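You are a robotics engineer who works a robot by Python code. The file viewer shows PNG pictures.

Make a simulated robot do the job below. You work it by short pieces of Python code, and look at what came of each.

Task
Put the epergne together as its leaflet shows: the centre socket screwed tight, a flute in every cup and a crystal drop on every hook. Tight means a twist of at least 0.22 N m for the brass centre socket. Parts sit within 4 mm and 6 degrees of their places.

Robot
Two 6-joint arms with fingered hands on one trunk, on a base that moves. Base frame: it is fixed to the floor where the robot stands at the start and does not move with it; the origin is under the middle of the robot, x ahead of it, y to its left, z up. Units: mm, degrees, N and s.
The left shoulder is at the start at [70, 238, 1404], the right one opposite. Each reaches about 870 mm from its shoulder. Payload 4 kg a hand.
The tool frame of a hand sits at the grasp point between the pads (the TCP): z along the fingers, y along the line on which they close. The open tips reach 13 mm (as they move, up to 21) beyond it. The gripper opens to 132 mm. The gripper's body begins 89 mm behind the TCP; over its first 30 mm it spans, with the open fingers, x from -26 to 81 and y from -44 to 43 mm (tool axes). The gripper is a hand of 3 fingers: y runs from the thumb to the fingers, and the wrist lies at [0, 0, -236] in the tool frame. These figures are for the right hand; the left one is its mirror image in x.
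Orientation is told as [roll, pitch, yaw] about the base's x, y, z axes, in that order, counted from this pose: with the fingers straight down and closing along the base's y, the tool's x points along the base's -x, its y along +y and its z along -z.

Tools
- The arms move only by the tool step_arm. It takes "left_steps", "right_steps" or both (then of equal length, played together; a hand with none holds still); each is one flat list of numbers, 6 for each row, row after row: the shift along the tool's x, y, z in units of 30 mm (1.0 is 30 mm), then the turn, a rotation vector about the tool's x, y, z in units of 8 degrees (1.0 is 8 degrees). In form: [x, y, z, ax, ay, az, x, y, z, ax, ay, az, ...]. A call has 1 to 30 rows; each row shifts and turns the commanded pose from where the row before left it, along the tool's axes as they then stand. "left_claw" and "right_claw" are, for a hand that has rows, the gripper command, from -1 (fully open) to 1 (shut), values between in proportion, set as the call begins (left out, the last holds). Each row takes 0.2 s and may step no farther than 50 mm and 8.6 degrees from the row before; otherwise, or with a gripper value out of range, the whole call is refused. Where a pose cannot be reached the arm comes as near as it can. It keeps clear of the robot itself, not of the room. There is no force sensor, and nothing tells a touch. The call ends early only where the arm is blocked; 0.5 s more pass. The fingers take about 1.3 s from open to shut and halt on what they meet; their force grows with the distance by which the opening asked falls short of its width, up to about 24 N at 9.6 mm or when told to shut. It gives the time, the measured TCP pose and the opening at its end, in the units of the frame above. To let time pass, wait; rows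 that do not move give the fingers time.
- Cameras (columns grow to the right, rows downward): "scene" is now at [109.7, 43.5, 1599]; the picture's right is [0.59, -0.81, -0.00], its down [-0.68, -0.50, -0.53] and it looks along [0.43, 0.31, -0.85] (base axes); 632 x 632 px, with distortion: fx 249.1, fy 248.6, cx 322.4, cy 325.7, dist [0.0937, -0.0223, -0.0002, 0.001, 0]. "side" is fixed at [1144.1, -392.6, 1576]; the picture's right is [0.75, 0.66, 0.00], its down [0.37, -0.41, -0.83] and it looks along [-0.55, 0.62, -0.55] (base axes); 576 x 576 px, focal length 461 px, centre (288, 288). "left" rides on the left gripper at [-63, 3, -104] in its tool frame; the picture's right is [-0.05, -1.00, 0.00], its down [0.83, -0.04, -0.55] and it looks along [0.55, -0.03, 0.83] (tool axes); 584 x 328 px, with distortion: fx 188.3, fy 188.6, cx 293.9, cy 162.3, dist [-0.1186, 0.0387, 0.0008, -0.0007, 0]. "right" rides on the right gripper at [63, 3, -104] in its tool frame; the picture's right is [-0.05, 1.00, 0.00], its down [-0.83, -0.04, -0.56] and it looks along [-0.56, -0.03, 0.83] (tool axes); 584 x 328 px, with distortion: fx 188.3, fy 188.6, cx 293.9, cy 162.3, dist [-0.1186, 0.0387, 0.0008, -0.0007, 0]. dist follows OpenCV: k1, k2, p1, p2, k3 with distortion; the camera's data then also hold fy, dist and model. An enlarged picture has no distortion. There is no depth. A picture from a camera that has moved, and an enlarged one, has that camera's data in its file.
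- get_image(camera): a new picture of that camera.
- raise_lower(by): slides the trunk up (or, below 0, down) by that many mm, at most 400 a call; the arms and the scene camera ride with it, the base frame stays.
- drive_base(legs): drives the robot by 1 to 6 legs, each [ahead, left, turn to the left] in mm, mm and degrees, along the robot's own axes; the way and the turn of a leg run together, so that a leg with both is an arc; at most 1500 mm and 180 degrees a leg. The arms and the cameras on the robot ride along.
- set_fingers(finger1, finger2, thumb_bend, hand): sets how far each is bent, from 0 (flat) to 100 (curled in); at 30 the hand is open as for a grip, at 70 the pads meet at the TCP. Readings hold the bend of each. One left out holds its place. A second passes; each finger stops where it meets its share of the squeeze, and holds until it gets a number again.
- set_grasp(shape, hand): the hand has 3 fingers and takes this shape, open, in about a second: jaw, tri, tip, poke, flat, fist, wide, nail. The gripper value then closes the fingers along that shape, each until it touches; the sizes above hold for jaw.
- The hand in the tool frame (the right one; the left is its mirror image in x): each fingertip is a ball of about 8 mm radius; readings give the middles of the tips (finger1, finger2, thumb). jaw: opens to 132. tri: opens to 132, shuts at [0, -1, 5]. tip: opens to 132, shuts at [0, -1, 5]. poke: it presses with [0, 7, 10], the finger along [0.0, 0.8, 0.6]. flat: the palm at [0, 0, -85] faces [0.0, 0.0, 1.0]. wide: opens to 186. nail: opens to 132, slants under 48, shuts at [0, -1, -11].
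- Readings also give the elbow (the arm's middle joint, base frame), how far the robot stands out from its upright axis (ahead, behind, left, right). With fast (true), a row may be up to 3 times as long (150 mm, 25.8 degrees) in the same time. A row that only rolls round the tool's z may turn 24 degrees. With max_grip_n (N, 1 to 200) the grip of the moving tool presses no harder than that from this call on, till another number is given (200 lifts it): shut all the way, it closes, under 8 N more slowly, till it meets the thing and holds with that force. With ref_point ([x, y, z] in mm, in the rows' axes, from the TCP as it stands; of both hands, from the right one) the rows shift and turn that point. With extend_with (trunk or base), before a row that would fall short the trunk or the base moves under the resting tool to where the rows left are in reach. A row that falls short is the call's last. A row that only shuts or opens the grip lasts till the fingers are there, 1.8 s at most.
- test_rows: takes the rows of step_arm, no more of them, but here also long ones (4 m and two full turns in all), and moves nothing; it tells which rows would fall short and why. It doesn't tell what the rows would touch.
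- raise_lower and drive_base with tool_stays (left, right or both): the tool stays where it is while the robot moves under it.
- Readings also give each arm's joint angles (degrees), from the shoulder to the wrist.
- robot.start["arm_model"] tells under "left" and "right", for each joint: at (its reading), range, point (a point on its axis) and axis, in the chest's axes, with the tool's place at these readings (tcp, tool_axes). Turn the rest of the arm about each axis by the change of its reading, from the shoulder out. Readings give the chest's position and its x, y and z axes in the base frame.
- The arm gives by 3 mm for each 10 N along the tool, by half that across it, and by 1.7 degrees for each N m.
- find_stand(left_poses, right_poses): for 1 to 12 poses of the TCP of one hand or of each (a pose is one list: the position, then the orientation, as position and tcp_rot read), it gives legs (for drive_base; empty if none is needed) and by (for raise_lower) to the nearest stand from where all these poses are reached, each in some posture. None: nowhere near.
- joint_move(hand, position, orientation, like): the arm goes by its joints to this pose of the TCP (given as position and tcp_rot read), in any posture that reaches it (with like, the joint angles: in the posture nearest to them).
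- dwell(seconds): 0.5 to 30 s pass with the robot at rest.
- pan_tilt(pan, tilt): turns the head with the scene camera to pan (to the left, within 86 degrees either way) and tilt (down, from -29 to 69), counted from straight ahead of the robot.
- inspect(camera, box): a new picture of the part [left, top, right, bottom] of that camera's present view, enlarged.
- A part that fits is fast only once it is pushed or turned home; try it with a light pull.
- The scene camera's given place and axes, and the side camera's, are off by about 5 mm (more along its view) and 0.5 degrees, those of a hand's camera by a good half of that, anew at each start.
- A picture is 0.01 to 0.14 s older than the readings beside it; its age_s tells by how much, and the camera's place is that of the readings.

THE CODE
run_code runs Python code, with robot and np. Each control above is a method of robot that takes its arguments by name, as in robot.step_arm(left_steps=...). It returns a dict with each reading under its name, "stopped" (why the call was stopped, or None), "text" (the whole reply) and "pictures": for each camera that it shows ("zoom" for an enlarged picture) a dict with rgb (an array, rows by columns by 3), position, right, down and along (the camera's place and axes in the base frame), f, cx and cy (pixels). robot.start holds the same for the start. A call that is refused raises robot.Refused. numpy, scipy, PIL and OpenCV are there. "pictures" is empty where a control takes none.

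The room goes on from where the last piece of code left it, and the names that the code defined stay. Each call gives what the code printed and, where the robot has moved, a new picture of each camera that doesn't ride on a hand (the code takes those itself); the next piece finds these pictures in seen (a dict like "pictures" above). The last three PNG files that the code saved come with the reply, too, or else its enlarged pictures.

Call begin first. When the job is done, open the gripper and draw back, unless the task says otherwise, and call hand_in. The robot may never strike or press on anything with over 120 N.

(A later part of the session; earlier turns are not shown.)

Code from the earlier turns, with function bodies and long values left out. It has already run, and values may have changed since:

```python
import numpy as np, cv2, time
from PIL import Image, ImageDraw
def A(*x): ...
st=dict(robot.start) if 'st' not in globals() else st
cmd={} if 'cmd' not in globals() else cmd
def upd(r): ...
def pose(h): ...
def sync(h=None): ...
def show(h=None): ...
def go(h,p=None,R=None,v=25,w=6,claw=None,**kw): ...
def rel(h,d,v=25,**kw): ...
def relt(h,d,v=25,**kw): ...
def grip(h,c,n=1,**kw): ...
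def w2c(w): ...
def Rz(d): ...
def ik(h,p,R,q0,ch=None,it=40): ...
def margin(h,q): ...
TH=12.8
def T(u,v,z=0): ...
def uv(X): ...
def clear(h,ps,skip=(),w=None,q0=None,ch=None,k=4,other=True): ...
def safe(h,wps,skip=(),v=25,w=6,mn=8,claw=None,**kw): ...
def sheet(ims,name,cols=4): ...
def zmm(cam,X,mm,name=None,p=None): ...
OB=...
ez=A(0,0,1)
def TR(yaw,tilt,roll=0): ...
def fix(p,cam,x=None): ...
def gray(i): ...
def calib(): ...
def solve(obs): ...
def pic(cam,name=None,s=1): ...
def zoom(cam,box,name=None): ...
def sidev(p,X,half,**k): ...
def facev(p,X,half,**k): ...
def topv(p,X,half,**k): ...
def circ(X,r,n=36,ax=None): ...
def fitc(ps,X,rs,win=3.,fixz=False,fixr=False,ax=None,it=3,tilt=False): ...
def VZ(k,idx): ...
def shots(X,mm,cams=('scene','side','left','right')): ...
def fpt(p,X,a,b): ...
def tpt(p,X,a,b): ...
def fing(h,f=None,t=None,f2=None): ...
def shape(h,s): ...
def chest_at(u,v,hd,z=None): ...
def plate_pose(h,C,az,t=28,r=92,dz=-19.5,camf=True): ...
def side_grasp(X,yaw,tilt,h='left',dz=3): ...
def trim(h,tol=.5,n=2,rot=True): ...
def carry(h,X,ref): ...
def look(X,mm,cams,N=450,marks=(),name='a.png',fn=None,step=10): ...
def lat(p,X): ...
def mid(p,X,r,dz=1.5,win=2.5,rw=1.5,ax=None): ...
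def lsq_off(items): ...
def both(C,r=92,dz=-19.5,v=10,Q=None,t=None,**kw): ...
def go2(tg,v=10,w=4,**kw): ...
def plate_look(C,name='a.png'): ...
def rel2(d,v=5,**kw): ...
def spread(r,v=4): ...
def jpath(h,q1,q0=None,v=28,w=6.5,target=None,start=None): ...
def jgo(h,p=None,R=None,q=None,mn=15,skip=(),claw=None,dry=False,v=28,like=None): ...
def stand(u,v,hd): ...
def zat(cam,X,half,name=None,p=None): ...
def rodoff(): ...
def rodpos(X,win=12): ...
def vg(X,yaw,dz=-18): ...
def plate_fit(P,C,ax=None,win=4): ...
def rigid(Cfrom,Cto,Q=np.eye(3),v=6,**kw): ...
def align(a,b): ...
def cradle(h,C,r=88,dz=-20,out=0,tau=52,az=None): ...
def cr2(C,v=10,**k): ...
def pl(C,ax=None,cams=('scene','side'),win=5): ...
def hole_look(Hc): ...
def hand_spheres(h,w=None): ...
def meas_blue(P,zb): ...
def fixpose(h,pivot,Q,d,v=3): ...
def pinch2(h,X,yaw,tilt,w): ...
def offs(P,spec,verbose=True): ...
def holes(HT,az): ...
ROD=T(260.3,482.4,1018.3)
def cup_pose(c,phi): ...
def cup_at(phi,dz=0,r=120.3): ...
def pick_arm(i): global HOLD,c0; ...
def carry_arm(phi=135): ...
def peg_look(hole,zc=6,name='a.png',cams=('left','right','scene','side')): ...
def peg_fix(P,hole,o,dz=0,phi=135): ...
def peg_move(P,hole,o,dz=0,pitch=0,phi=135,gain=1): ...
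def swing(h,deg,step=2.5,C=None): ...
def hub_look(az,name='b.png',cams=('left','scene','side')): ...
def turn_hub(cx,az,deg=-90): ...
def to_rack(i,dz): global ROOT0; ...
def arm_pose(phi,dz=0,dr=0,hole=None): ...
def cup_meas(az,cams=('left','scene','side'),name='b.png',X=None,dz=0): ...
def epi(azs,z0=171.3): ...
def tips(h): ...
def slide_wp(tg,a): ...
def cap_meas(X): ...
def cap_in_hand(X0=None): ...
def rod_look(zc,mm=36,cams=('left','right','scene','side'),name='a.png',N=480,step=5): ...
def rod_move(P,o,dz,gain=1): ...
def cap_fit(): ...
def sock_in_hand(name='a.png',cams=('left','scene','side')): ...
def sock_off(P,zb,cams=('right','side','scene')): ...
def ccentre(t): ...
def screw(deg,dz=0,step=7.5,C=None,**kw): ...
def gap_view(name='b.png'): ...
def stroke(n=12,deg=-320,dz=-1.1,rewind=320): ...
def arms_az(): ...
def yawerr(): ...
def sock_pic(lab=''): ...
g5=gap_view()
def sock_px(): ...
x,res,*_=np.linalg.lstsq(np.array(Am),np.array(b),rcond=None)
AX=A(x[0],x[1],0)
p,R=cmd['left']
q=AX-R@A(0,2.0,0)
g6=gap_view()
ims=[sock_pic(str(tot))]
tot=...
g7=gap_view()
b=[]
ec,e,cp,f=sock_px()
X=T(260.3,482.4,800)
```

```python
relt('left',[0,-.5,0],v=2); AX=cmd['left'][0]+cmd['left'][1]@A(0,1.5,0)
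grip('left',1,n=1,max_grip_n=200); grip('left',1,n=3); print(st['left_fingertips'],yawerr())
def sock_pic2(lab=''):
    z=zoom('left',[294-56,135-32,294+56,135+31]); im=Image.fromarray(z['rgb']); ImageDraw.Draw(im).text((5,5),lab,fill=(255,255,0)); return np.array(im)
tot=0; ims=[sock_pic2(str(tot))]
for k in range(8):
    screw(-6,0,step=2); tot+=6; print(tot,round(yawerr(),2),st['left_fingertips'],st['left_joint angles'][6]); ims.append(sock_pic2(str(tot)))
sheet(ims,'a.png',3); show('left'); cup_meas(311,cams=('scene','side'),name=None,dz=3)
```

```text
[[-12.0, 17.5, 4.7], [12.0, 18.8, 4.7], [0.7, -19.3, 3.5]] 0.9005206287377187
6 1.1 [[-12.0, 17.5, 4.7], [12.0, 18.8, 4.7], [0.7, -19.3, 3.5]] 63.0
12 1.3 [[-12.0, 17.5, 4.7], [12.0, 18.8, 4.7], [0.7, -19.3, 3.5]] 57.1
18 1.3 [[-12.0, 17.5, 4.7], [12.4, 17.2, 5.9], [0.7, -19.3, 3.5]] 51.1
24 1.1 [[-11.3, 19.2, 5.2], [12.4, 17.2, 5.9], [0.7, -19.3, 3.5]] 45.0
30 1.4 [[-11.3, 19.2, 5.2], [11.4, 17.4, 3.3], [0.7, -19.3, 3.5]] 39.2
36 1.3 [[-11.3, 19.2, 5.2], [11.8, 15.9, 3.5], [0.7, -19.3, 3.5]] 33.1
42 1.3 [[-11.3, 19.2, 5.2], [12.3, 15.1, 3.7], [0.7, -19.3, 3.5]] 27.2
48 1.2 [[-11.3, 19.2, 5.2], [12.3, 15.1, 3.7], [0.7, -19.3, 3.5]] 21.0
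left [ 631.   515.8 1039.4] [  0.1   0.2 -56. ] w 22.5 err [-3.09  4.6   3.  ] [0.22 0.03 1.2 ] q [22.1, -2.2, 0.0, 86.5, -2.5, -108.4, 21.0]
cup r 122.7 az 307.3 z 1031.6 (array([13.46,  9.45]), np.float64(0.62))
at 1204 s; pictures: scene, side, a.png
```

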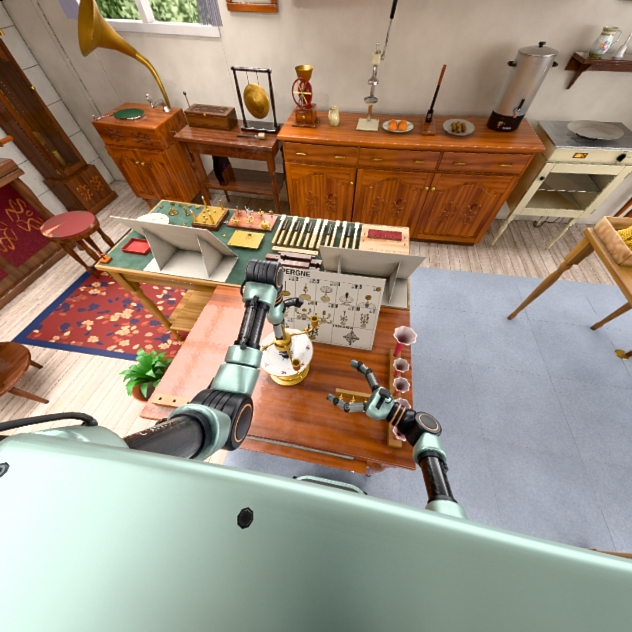

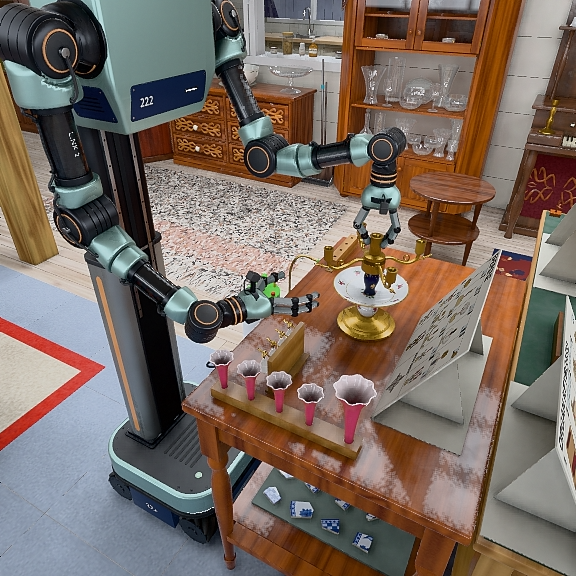

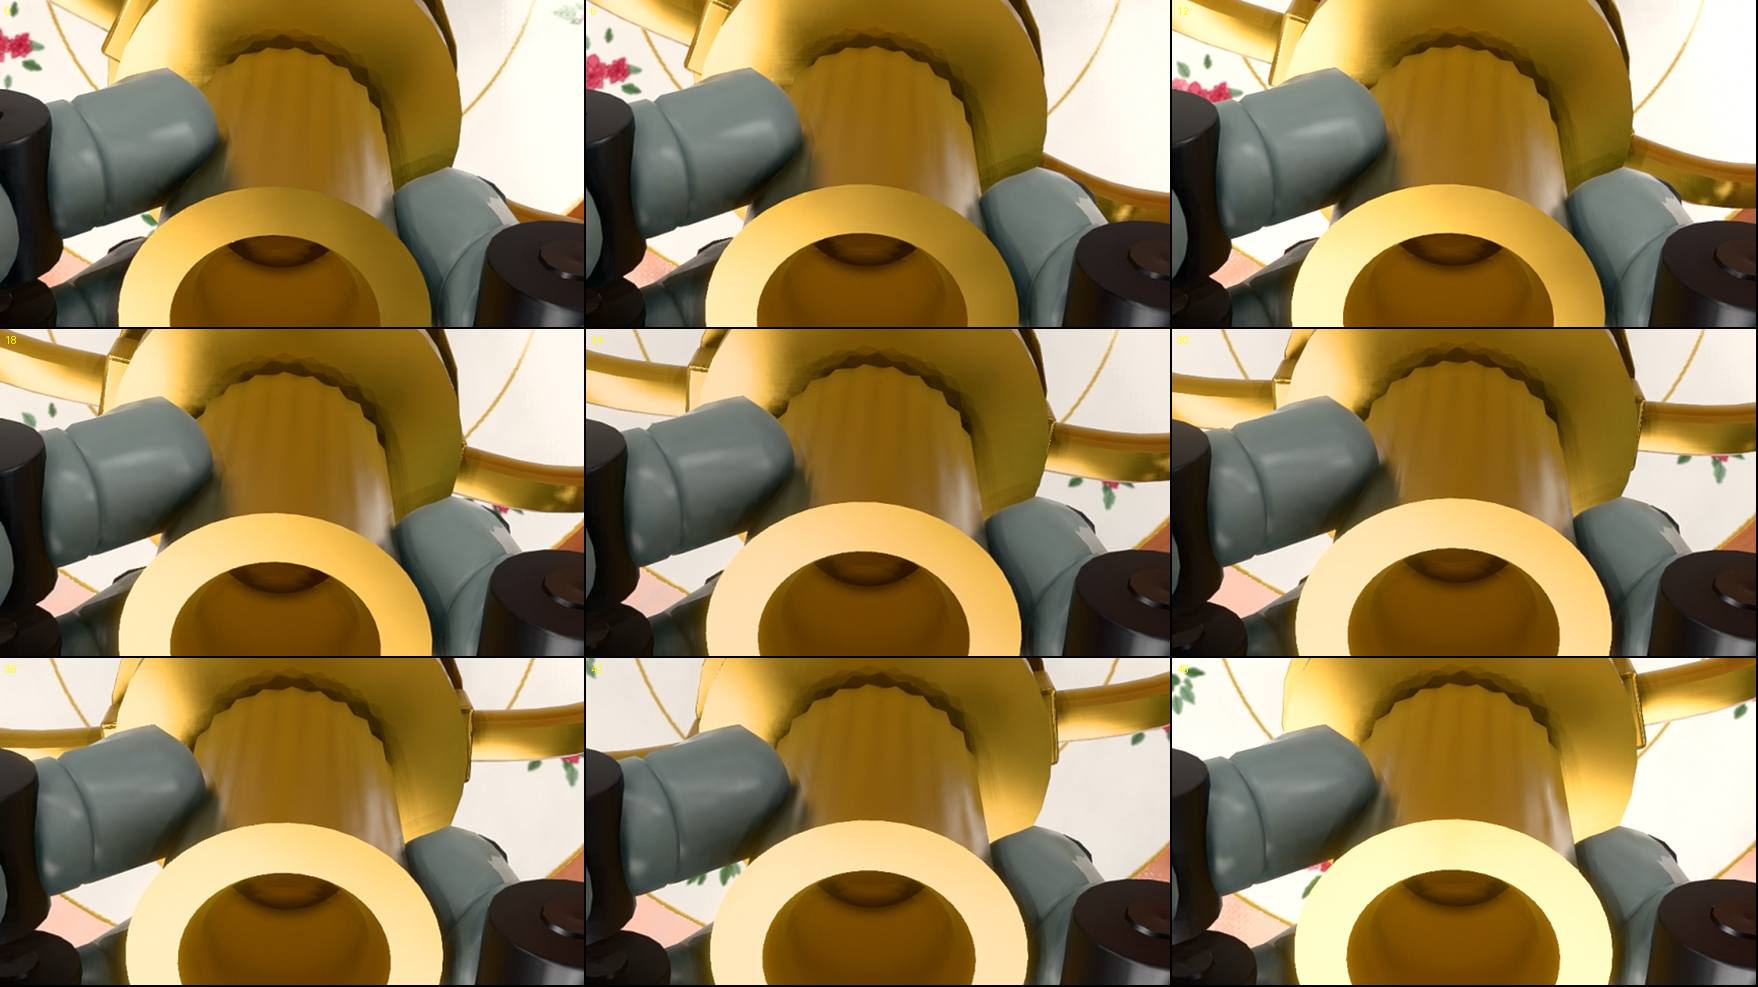

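```python
P0=rod_look(1030,mm=45,name='b.png',cams=('right','scene','side'))
grip('left',w2c(50),n=3); show('left'); print(yawerr())
P=rod_look(1030,mm=45,cams=('right','scene','side'))
X=T(260.3,482.4,800); P=look(X,110,['scene','side','right'],N=480,marks=[circ(T(260.3,482.4,783),79)],name='c.png')
```

```text
left [ 632.6  515.3 1040.9] [  0.2   0.2 -56.6] w 49.9 err [-1.49  4.1   4.5 ] [ 0.28 -0.06  0.6 ] q [22.2, -2.2, 0.0, 86.5, -2.4, -108.5, 20.4]
0.5996497156775027
at 1206 s; pictures: scene, side, b.png, a.png, c.png
```

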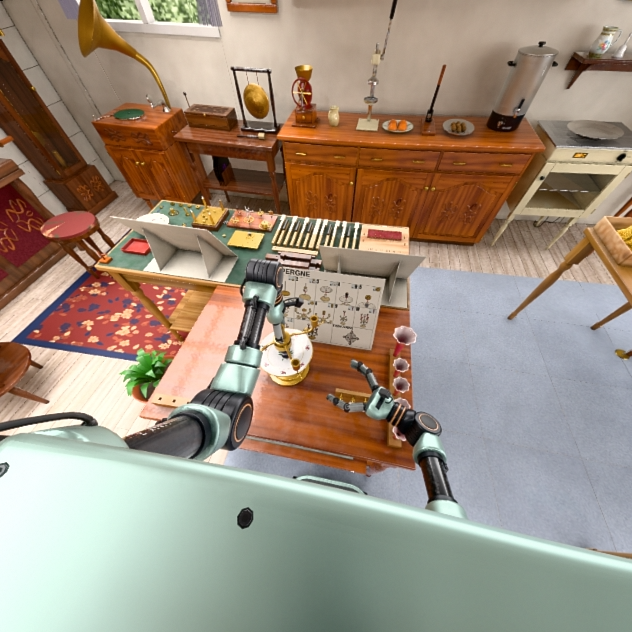

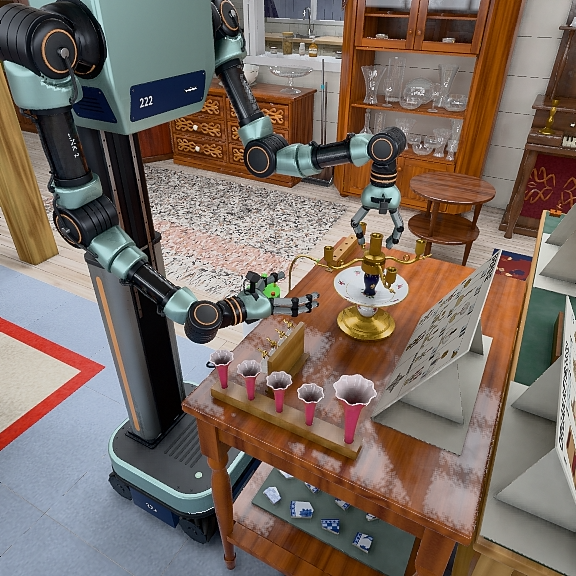

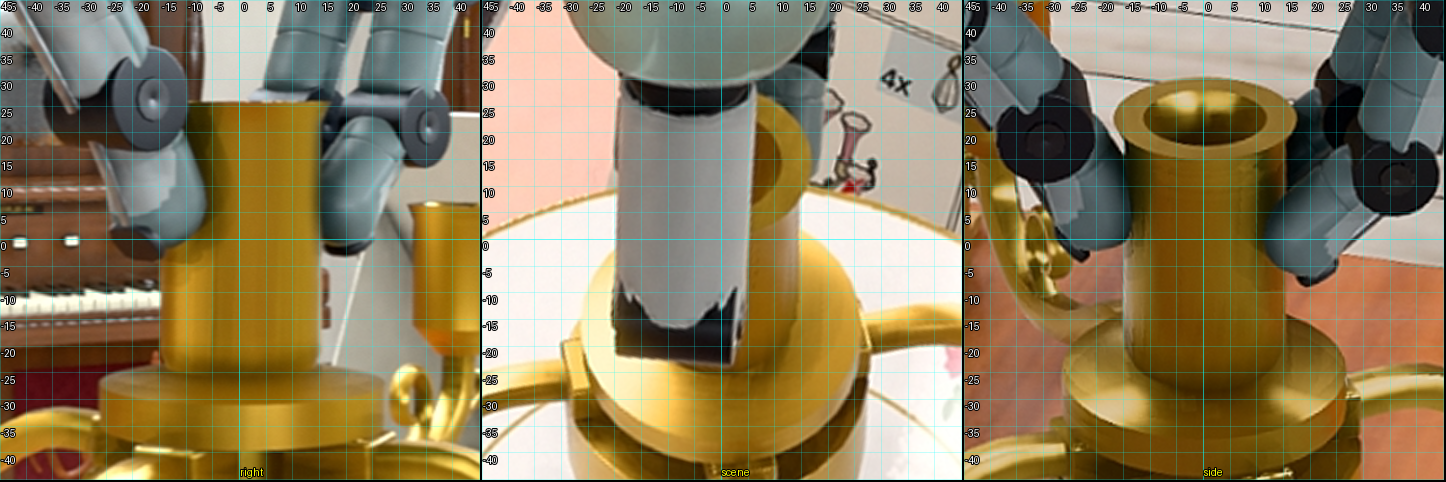

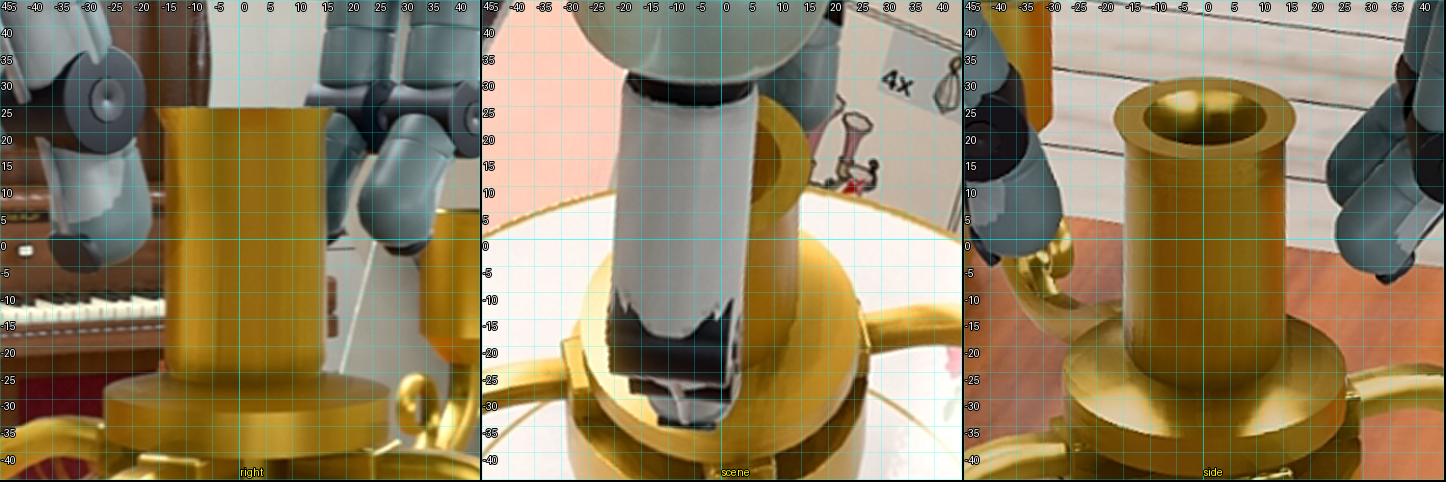

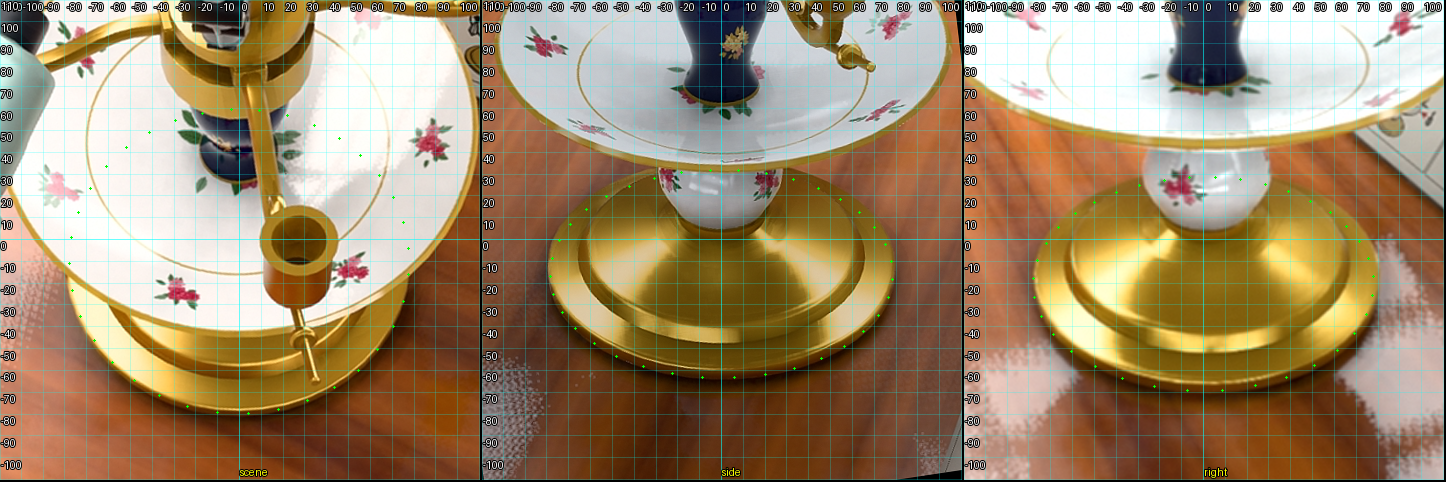

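```python
sync('left'); res=[]
for rep in range(2):
    ec,e,cp,f=sock_px(); d=e-cp+A(-63,3,-104)-A(x[2],x[3],0); print('socket in hand',d[:2])
    relt('left',[d[0],d[1]-1.8,0],v=2); AX=cmd['left'][0]+cmd['left'][1]@A(0,1.8,0)
    screw(25,0,step=6); screw(-6,0,step=3); y0=[yawerr()]
    grip('left',1,n=1,max_grip_n=200); grip('left',1,n=3); ims=[sock_pic2('0')]; ys=[]
    for k in range(4):
        screw(-4.5,0,step=2); ys.append(round(yawerr(),2)); ims.append(sock_pic2(str(4.5*(k+1))))
    grip('left',w2c(50),n=3); y0.append(yawerr()); print('free',np.round(y0,2),'twisting',ys); res+=ims[::2]
sheet(res,'a.png',3); cup_meas(307,cams=('scene','side'),name='b.png',dz=3)
```

```text
socket in hand [-0.77  1.22]
free [0.1 0. ] twisting [np.float64(0.3), np.float64(0.8), np.float64(0.4), np.float64(0.7)]
socket in hand [1.54 1.54]
free [0.4 0.1] twisting [np.float64(0.5), np.float64(0.4), np.float64(0.7), np.float64(0.9)]
cup r 122.4 az 304.7 z 1031.7 (array([13.36,  9.45]), np.float64(0.61))
at 1229 s; pictures: scene, side, a.png, b.png
```

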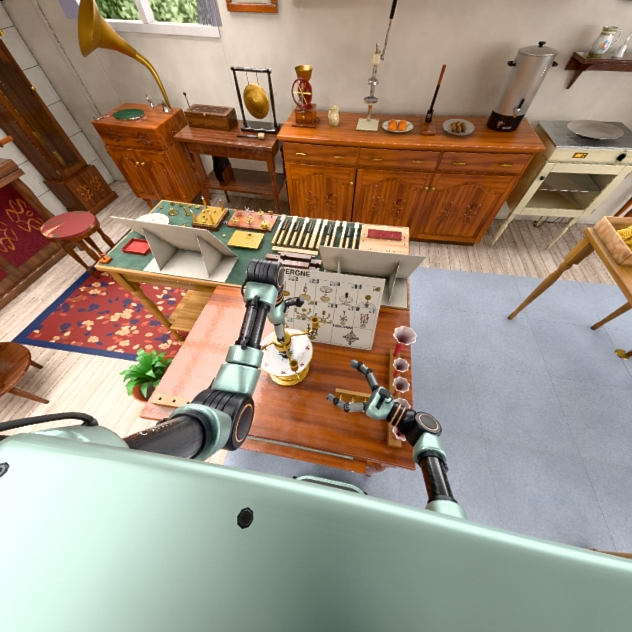

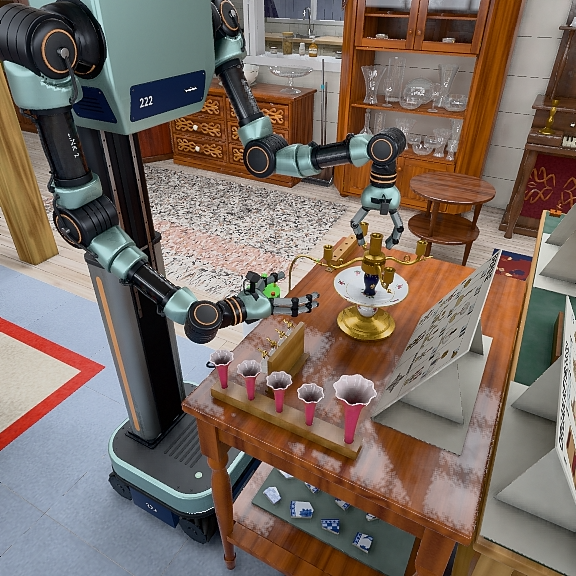

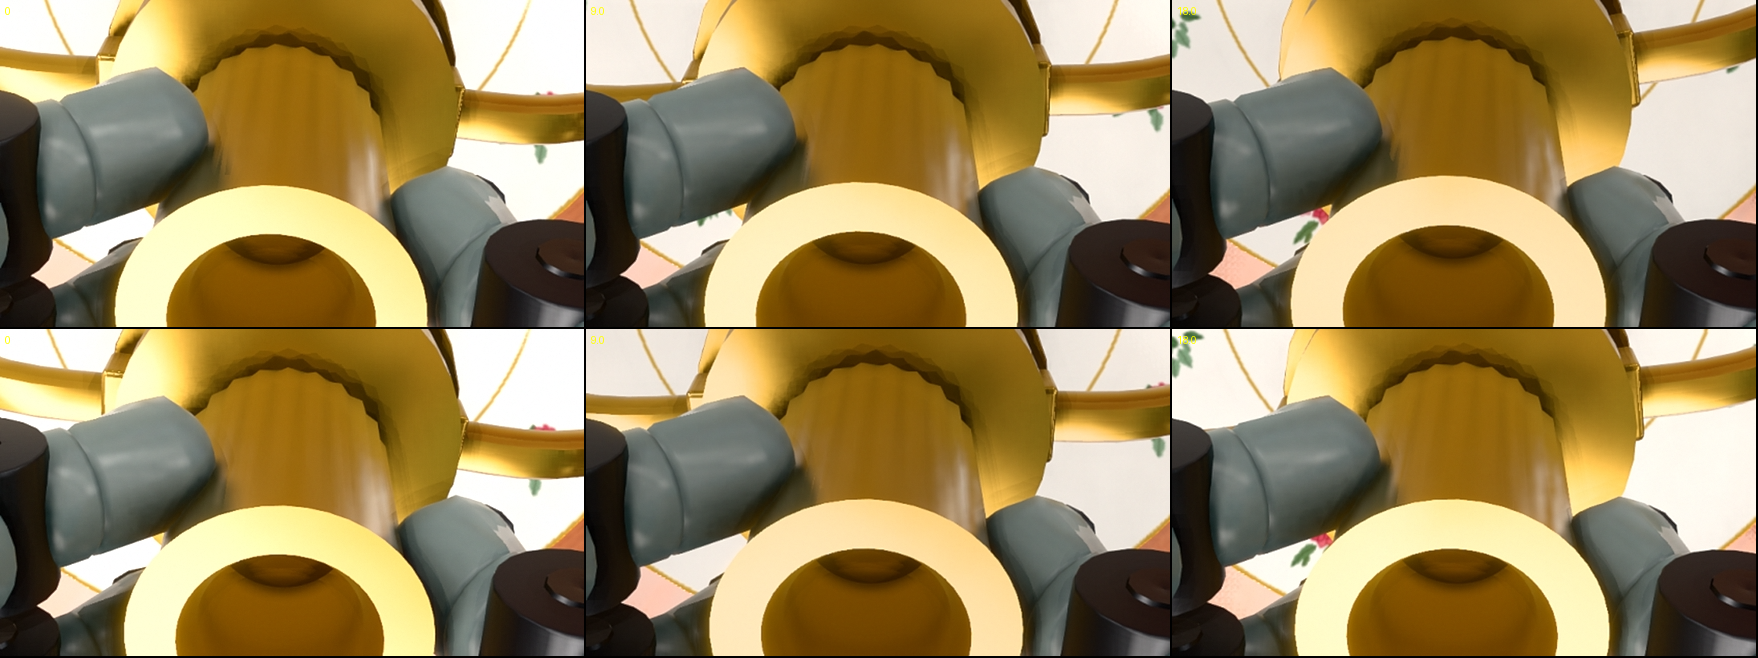

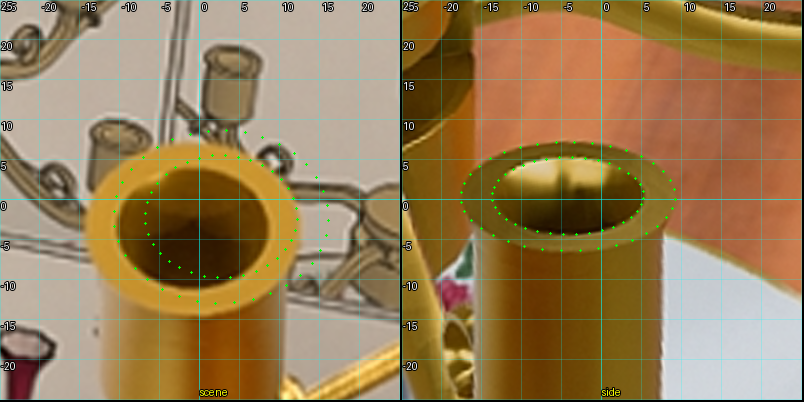

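```python
ztop=1054.6
rel('left',[0,0,ztop+4.5+0.5-pose('left')[0][2]],v=5); trim('left',n=1) if False else None
def sock_px2():
    z=robot.inspect(camera='left',box=[294-100,160-56,294+100,160+56]); upd(z); p,R=pose('left'); zz=fix(z['pictures']['zoom'],'left'); best=None
    for dx in (-2,2):
        for dy in (0,3):
            X=p+R@A(dx,dy,0); X[2]=ztop; f=fitc([zz],X,[17.1,11.45],2.5,it=4,fixr=True)
            if best is None or f[2]>best[2]: best=f
    return R.T@(best[0]-p),best[2]
e,qq=sock_px2(); print(e,qq); show('left')
relt('left',[e[0]*.7,(e[1]-1.5)*.7,e[2]-5.0],v=2); AX=cmd['left'][0]+cmd['left'][1]@A(0,1.5,0)
screw(25,0,step=6); y0=[]
for k in range(3): screw(-3,0,step=3); y0.append(yawerr())
grip('left',1,n=1,max_grip_n=200); grip('left',1,n=3); print(st['left_fingertips'],ccentre(st['left_fingertips'])); ims=[sock_pic2('0')]; ys=[]
P=rod_look(1045,mm=40,name='b.png',cams=('right','side'))
for k in range(5):
    screw(-4.5,0,step=2); ys.append(round(yawerr(),2)); ims.append(sock_pic2(str(4.5*(k+1))))
print(st['left_fingertips']); grip('left',w2c(54),n=3); y0.append(yawerr()); print('free',np.round(y0,2),'twisting',ys)
sheet(ims,'a.png',3)
```

```text
[2.15 1.81 3.68] 0.97
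left [ 633.   513.  1058.3] [  0.1   0.1 -54.5] w 49.6 err [ 1.51 -2.41 -1.3 ] [-0.14  0.02  0.1 ] q [23.0, -2.6, 0.0, 88.6, -2.8, -111.3, 22.5]
[[-12.1, 16.3, 4.1], [12.3, 16.3, 4.1], [-0.3, -14.2, 0.1]] (array([0.1 , 3.49, 0.  ]), np.float64(17.69189947065806))
[[-12.1, 17.3, 4.3], [11.7, 15.7, 4.3], [0.2, -14.4, 1.6]]
free [0.2 0.1 0.  0.2] twisting [np.float64(0.8), np.float64(1.2), np.float64(1.1), np.float64(1.2), np.float64(1.2)]
at 1245 s; pictures: scene, side, b.png, a.png
```

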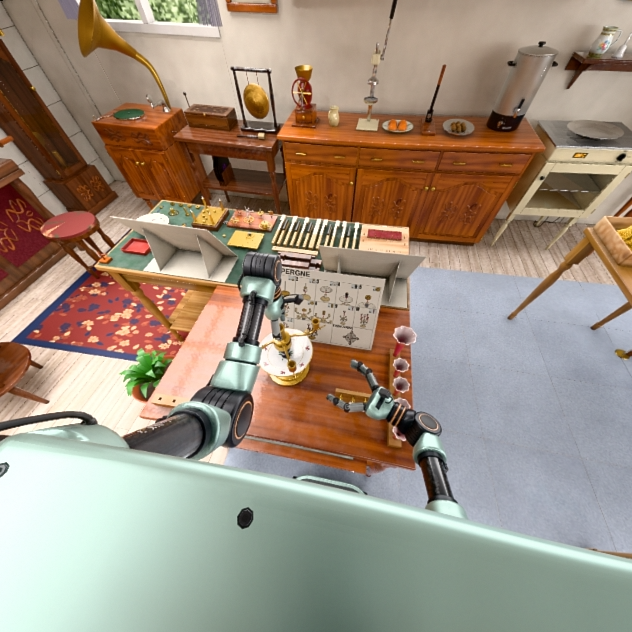

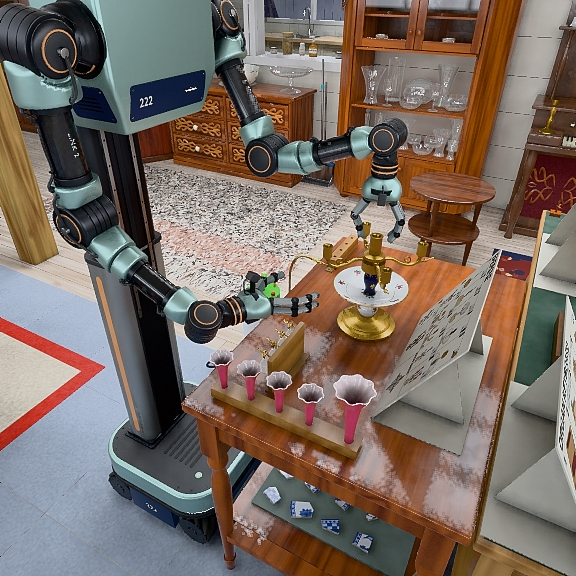

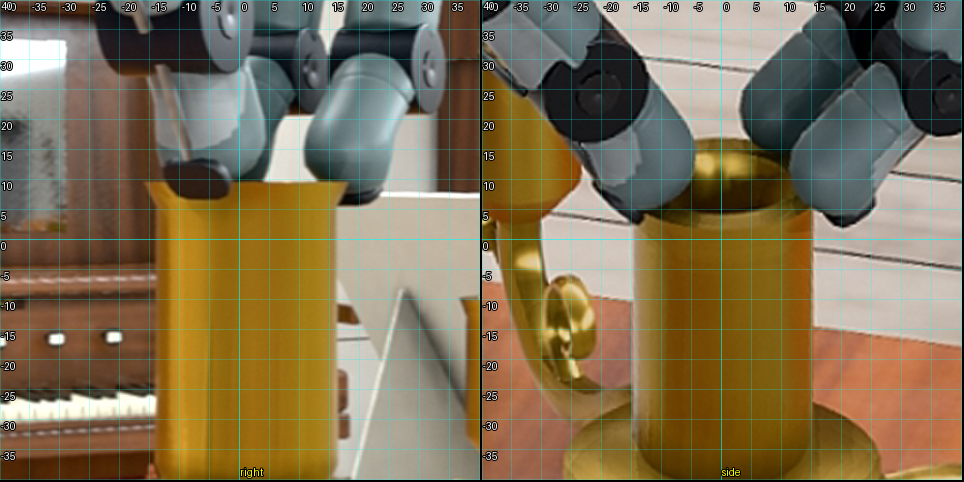

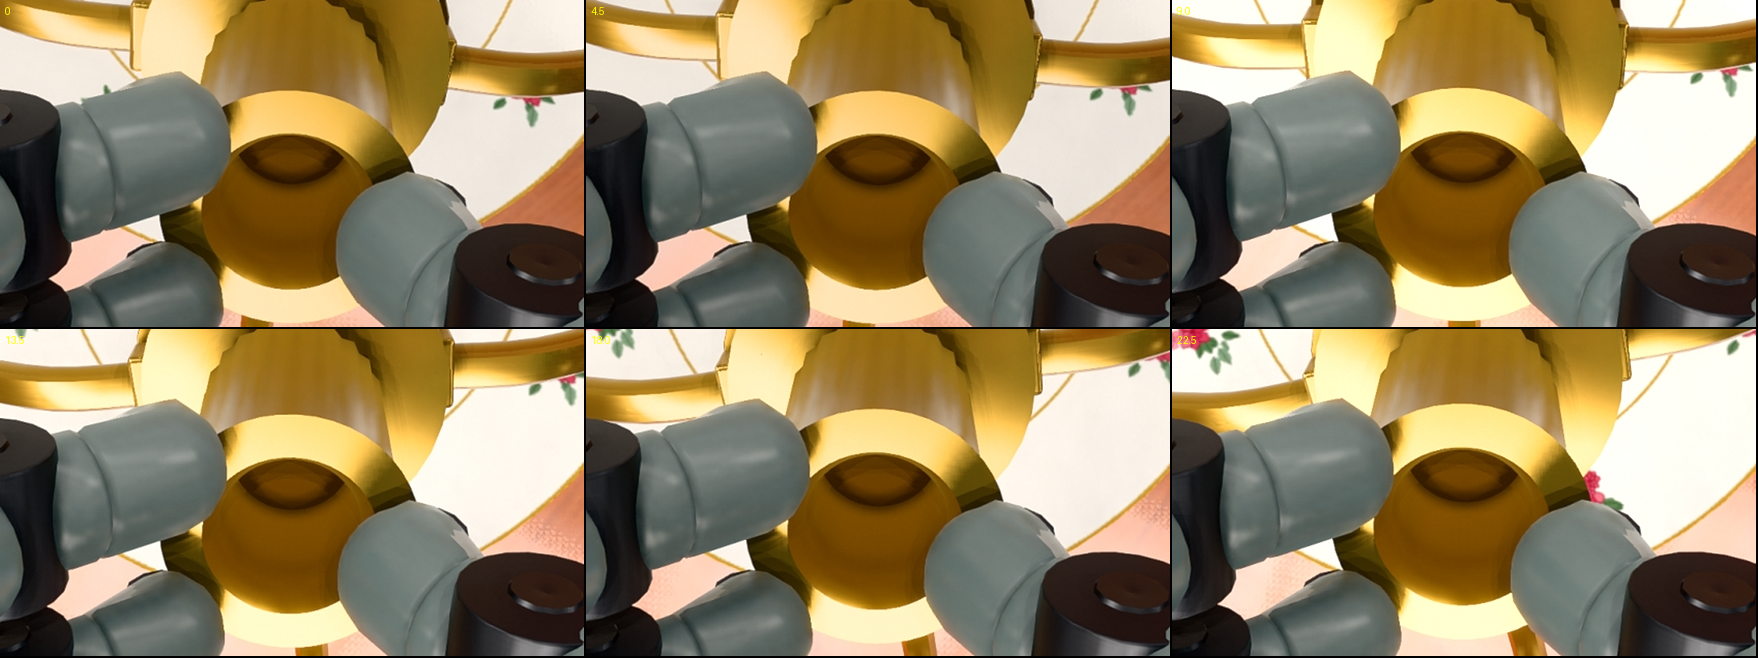

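```python
rel('left',[0,0,12],v=4); sync('left')
safe('left',[(T(240,600,1075),TR(0,0)),(T(230,720,1075),TR(0,0))],mn=10,skip=('rod',))
OB['rod']=('cyl',ROD,17.2,780,1055)
def cup_meas2(az,cams=('scene','side','right','left')):
    X=cup_at(az,3,120.3); P={c:zmm(c,X,28) for c in cams}; P={c:p for c,p in P.items() if p}; best=None
    er=Rz(TH+az)@A(1,0,0); et_=np.cross(ez,er); use=[P[c] for c in ('scene','side')]
    for t in (-9,-6,-3,0,3,6,9):
        try: f=fitc(use,X+et_*t,[13.45,9.35],2.0,it=4)
        except Exception: continue
        if best is None or f[2]>best[2]: best=f
    f=best; d=f[0]-A(ROD[0],ROD[1],0); a=(np.degrees(np.arctan2(d[1],d[0]))-TH)%360
    print('cup r',np.hypot(*d[:2]).round(1),'az',a.round(1),'z',d[2].round(1),f[1:],uv(f[0]))
    return f[0],a,[facev(P[c],X,25,N=300,step=5,lab=c,marks=[circ(f[0],f[1][0]),circ(f[0],f[1][1])]) for c in ('scene','side')]
CU=[cup_meas2(a) for a in (32,122,212,302)]
sheet(sum([c[2] for c in CU],[]),'b.png',4)
X=A(ROD[0],ROD[1],1054.6); P={c:zmm(c,X,30) for c in ('scene','side')}; f=fitc(list(P.values()),X,[17.1,11.45],2.5,it=4); print(uv(f[0]),f[1:]); ST=f[0]
P=look(T(260,482,930),190,['scene','side','right'],N=620,step=50)
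```

```text
cup r 120.7 az 32.2 z 1029.3 (array([13.48,  9.24]), np.float64(0.83)) [ 362.41  546.77 1029.28]
cup r 121.0 az 121.5 z 1029.5 (array([13.5 ,  9.23]), np.float64(0.82)) [ 197.06  585.61 1029.48]
cup r 119.5 az 211.4 z 1029.8 (array([13.41,  9.39]), np.float64(0.84)) [ 158.29  420.16 1029.82]
cup r 119.1 az 302.0 z 1029.6 (array([13.48,  9.37]), np.float64(0.78)) [ 323.36  381.35 1029.58]
[ 260.18  483.01 1055.23] (array([17.03, 11.41]), np.float64(0.84))
at 1251 s; pictures: scene, side, b.png, a.png
```

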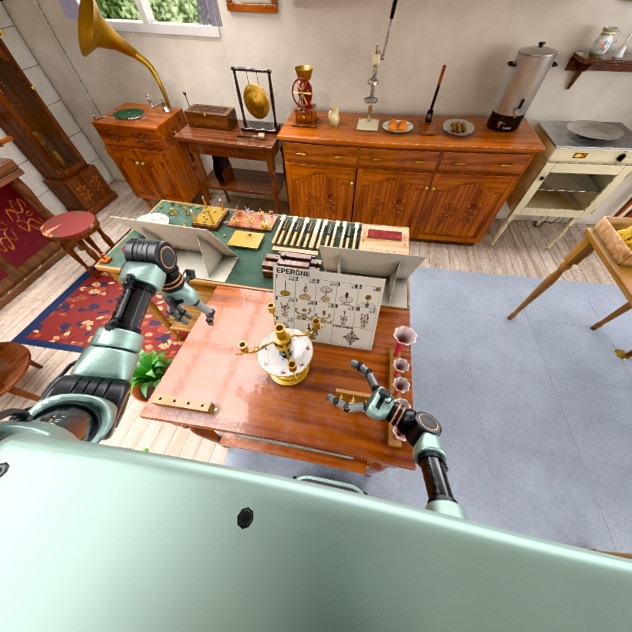

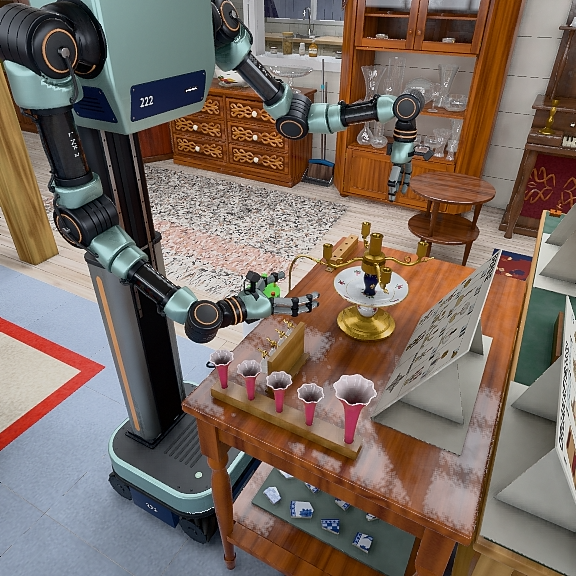

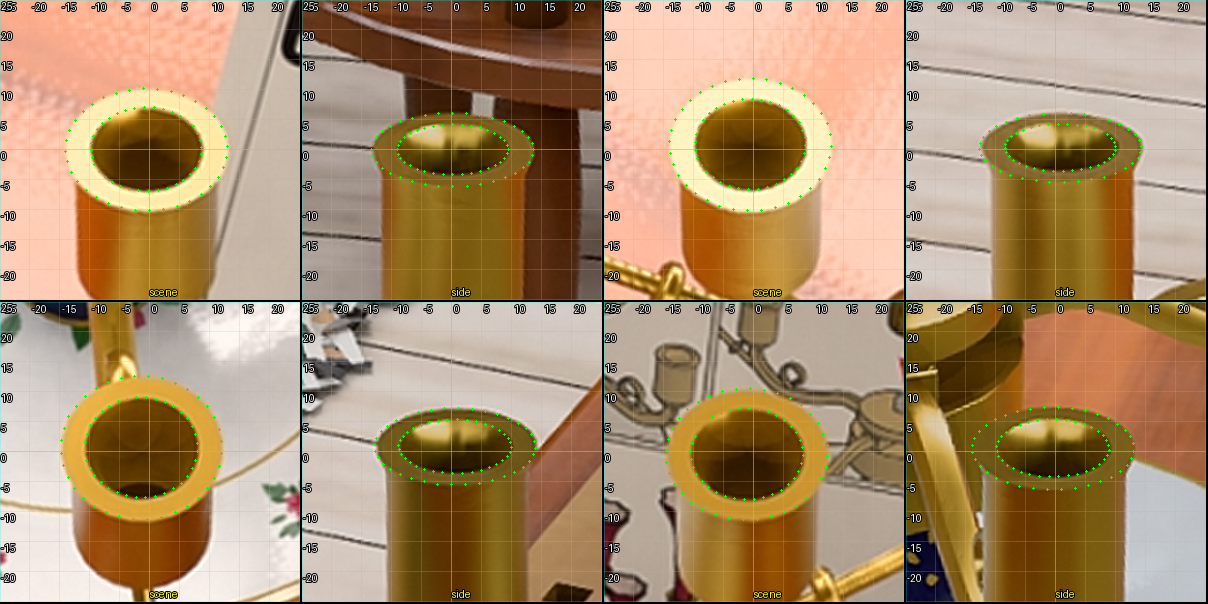

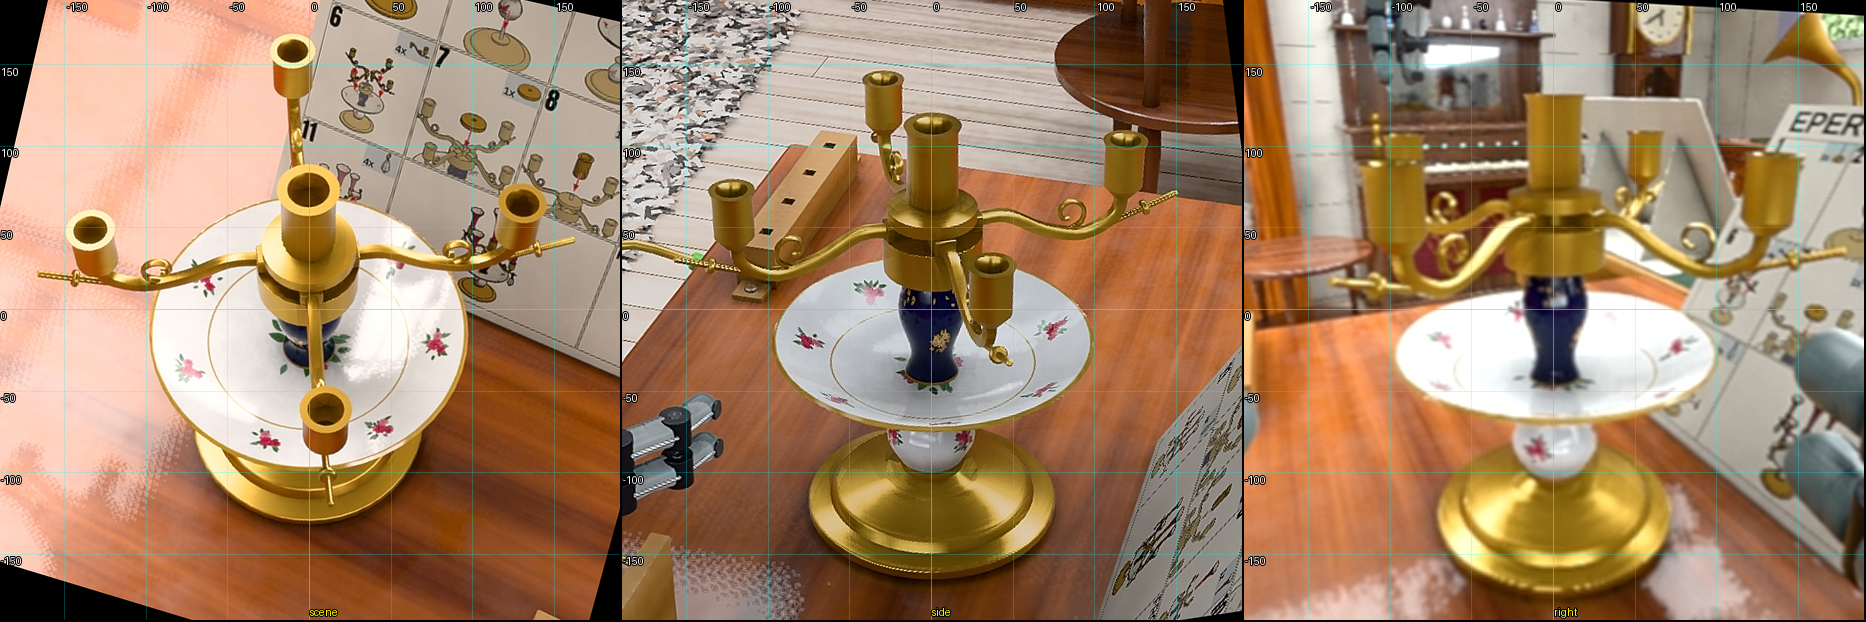

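```python
epi([32,121.7,211.6,302]); CUP={32:CU[0][0],122:CU[1][0],212:CU[2][0],302:CU[3][0]}
FU=[69.5,141.5,213.5,285.5]; FV=74.2
sd=pic('side'); ims=[]
for u,h in ((375.1,95),(285.5,70),(69.5,70)):
    X=T(u,FV,870 if h>80 else 845); z=zmm('side',X,h*1.05,p=sd); ims.append(sidev(z,X,h,N=640,step=10,lab=str(u)))
sheet(ims,'a.png',3)
sc=pic('scene'); z=zmm('scene',T(470,250,880),70,p=sc); z2=zmm('scene',T(480,320,930),70,p=sc)
sheet([z['rgb'],z2['rgb']],'b.png',2)
```

```text
at 1251 s; pictures: a.png, b.png
```

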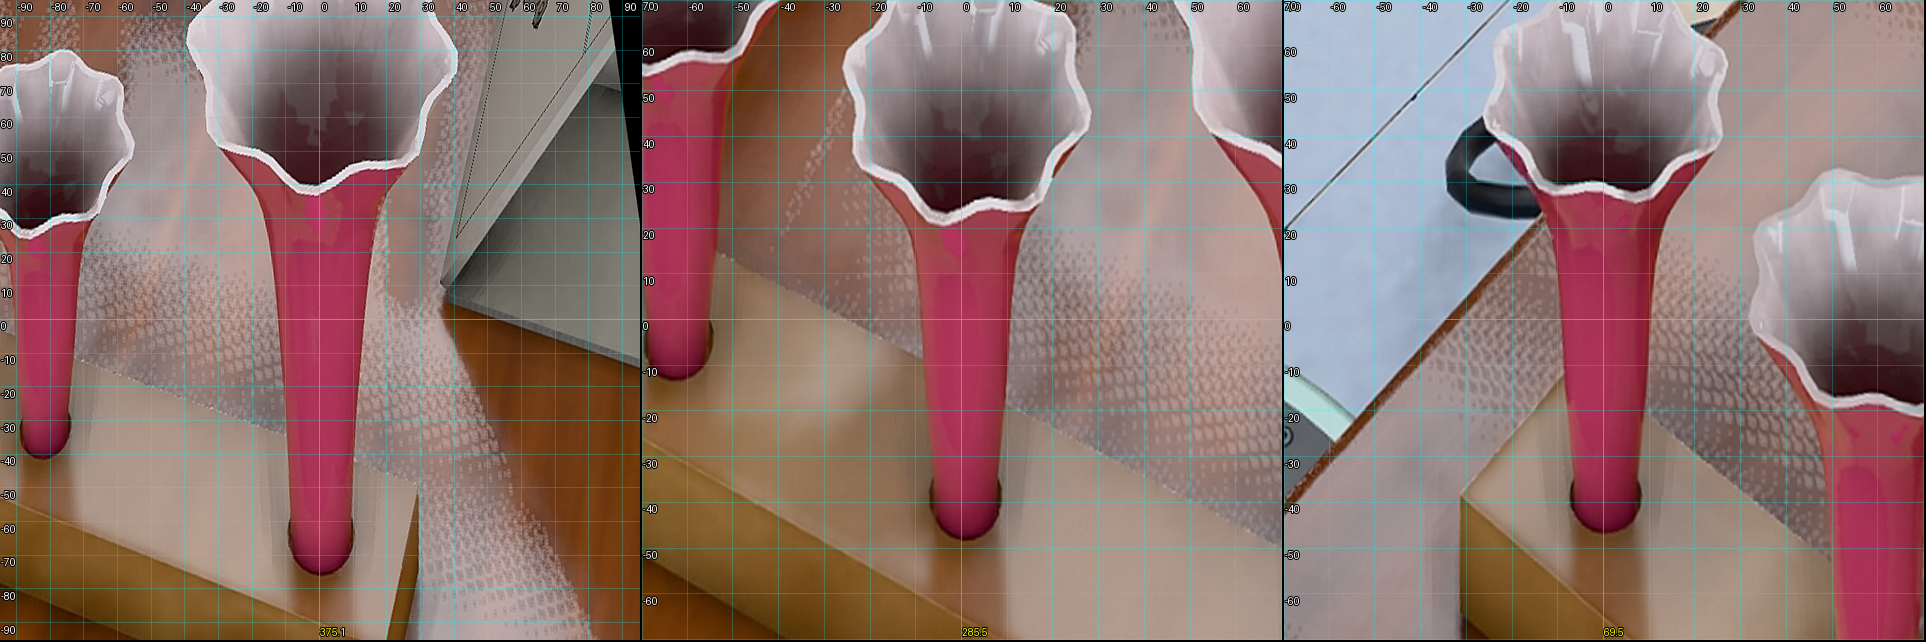

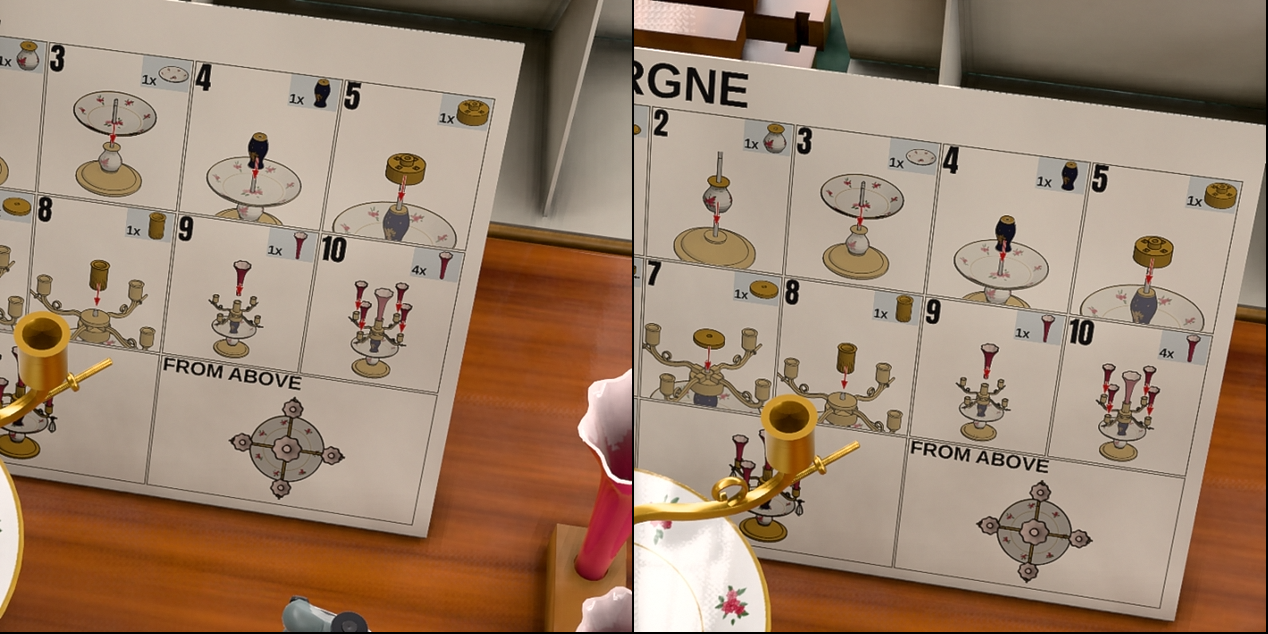

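```python
def best_q(h,p,R,ch,seeds=None):
    out=[]
    for s in seeds or ([0,10,0,80,90,-60,-30],[10,30,0,80,0,-30,-90],[0,30,0,80,-90,-60,120],[0,30,0,80,90,-60,150],[20,20,0,60,45,-40,-60],[10,20,0,90,120,-70,-60]):
        q,e=ik(h,p,R,A(s),ch,it=60)
        if e<1 and q[5]<0: out.append(q)
    return max(out,key=lambda q:margin(h,q)) if out else None
def scan(h,X,yaws,tilt,ch,skip,w=40,dzs=(0,)):
    res=[]
    for y in yaws:
        ok=True; mm=99; cc=999; cn=None
        for dz in dzs:
            p,R=side_grasp(X+ez*dz,y,tilt,h); q=best_q(h,p,R,ch)
            if q is None: ok=False; break
            c=clear(h,[(p,R)],skip,w=w,q0=q,ch=ch,other=False,k=1)[0]; mm=min(mm,margin(h,q),abs(q[5]))
            if c[1][0]<cc: cc=c[1][0]; cn=c[0]+'/'+c[1][1]
        if ok: res.append((y,round(mm),cc,cn))
    return res
for (u,v,hd) in ((-300,390,20),(-270,400,0)):
  for zc in (1300,1400):
    ch=chest_at(u,v,hd,zc); print('=====',u,v,hd,zc)
    print('big',scan('right',T(375.1,FV,862),(30,45,60,75),83,ch,('bigflute',),dzs=(0,40)))
    print('f0',scan('right',T(69.5,FV,842),(15,30,45,60,75),83,ch,('flute0',),dzs=(0,40)))
    print('ctr',scan('right',A(ST[0],ST[1],1100),(30,45,60,75,90),83,ch,('rod',),dzs=(0,40)))
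    for a in (32,122,302,212): print(a,scan('right',A(CUP[a][0],CUP[a][1],1056),(30,45,60,75,90),83,ch,(),dzs=(0,40)))
```

```text
===== -300 390 20 1300
big [(45, 7, -20, 'flute3/th')]
f0 []
ctr [(60, 16, 60, 'E2cup/palm'), (75, 25, 63, 'E3cup/f'), (90, 27, 61, 'E3cup/f')]
32 [(60, 8, -3, 'rod/palm'), (75, 15, -14, 'E3cup/lump'), (90, 17, 6, 'E3cup/lump')]
122 [(90, 3, 3, 'rod/palm')]
302 [(30, 16, 11, 'E3cup/ftip'), (45, 21, 11, 'E3cup/ftip'), (60, 31, 11, 'E3cup/ftip'), (75, 43, 12, 'E3cup/ftip'), (90, 38, 12, 'E3cup/ftip')]
212 [(60, 2, 12, 'E2cup/ftip'), (75, 11, 12, 'E2cup/ftip'), (90, 22, 12, 'E2cup/ftip')]
===== -300 390 20 1400
big []
f0 [(15, 5, 16, 'fluterack/ftip'), (60, 1, 12, 'flute1/f')]
ctr [(60, 14, 60, 'E2cup/palm'), (75, 21, 63, 'E3cup/f'), (90, 24, 61, 'E3cup/f')]
32 [(60, 8, -3, 'rod/palm'), (75, 14, -14, 'E3cup/lump'), (90, 16, 6, 'E3cup/lump')]
122 [(90, 4, 3, 'rod/palm')]
302 [(30, 15, 11, 'E3cup/ftip'), (45, 24, 11, 'E3cup/ftip'), (60, 34, 11, 'E3cup/ftip'), (75, 36, 12, 'E3cup/ftip'), (90, 34, 12, 'E3cup/ftip')]
212 [(45, 5, 12, 'E2cup/ftip'), (60, 17, 12, 'E2cup/ftip'), (75, 25, 12, 'E2cup/ftip'), (90, 33, 12, 'E2cup/ftip')]
===== -270 400 0 1300
big [(30, 33, -29, 'flute3/th'), (45, 25, -20, 'flute3/th')]
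f0 [(60, 11, 12, 'flute1/f'), (75, 24, 4, 'flute1/f')]
ctr []
32 []
122 []
302 [(60, 7, 11, 'E3cup/ftip'), (75, 11, 12, 'E3cup/ftip'), (90, 12, 12, 'E3cup/ftip')]
212 [(90, 4, 12, 'E2cup/ftip')]
===== -270 400 0 1400
big []
f0 [(30, 2, 16, 'fluterack/ftip'), (45, 16, 16, 'fluterack/f'), (60, 26, 12, 'flute1/f')]
ctr []
32 []
122 []
302 [(60, 7, 11, 'E3cup/ftip'), (75, 11, 12, 'E3cup/ftip'), (90, 11, 12, 'E3cup/ftip')]
212 [(75, 2, 12, 'E2cup/ftip'), (90, 5, 12, 'E2cup/ftip')]
at 1251 s; pictures: none, as the robot has not moved
```

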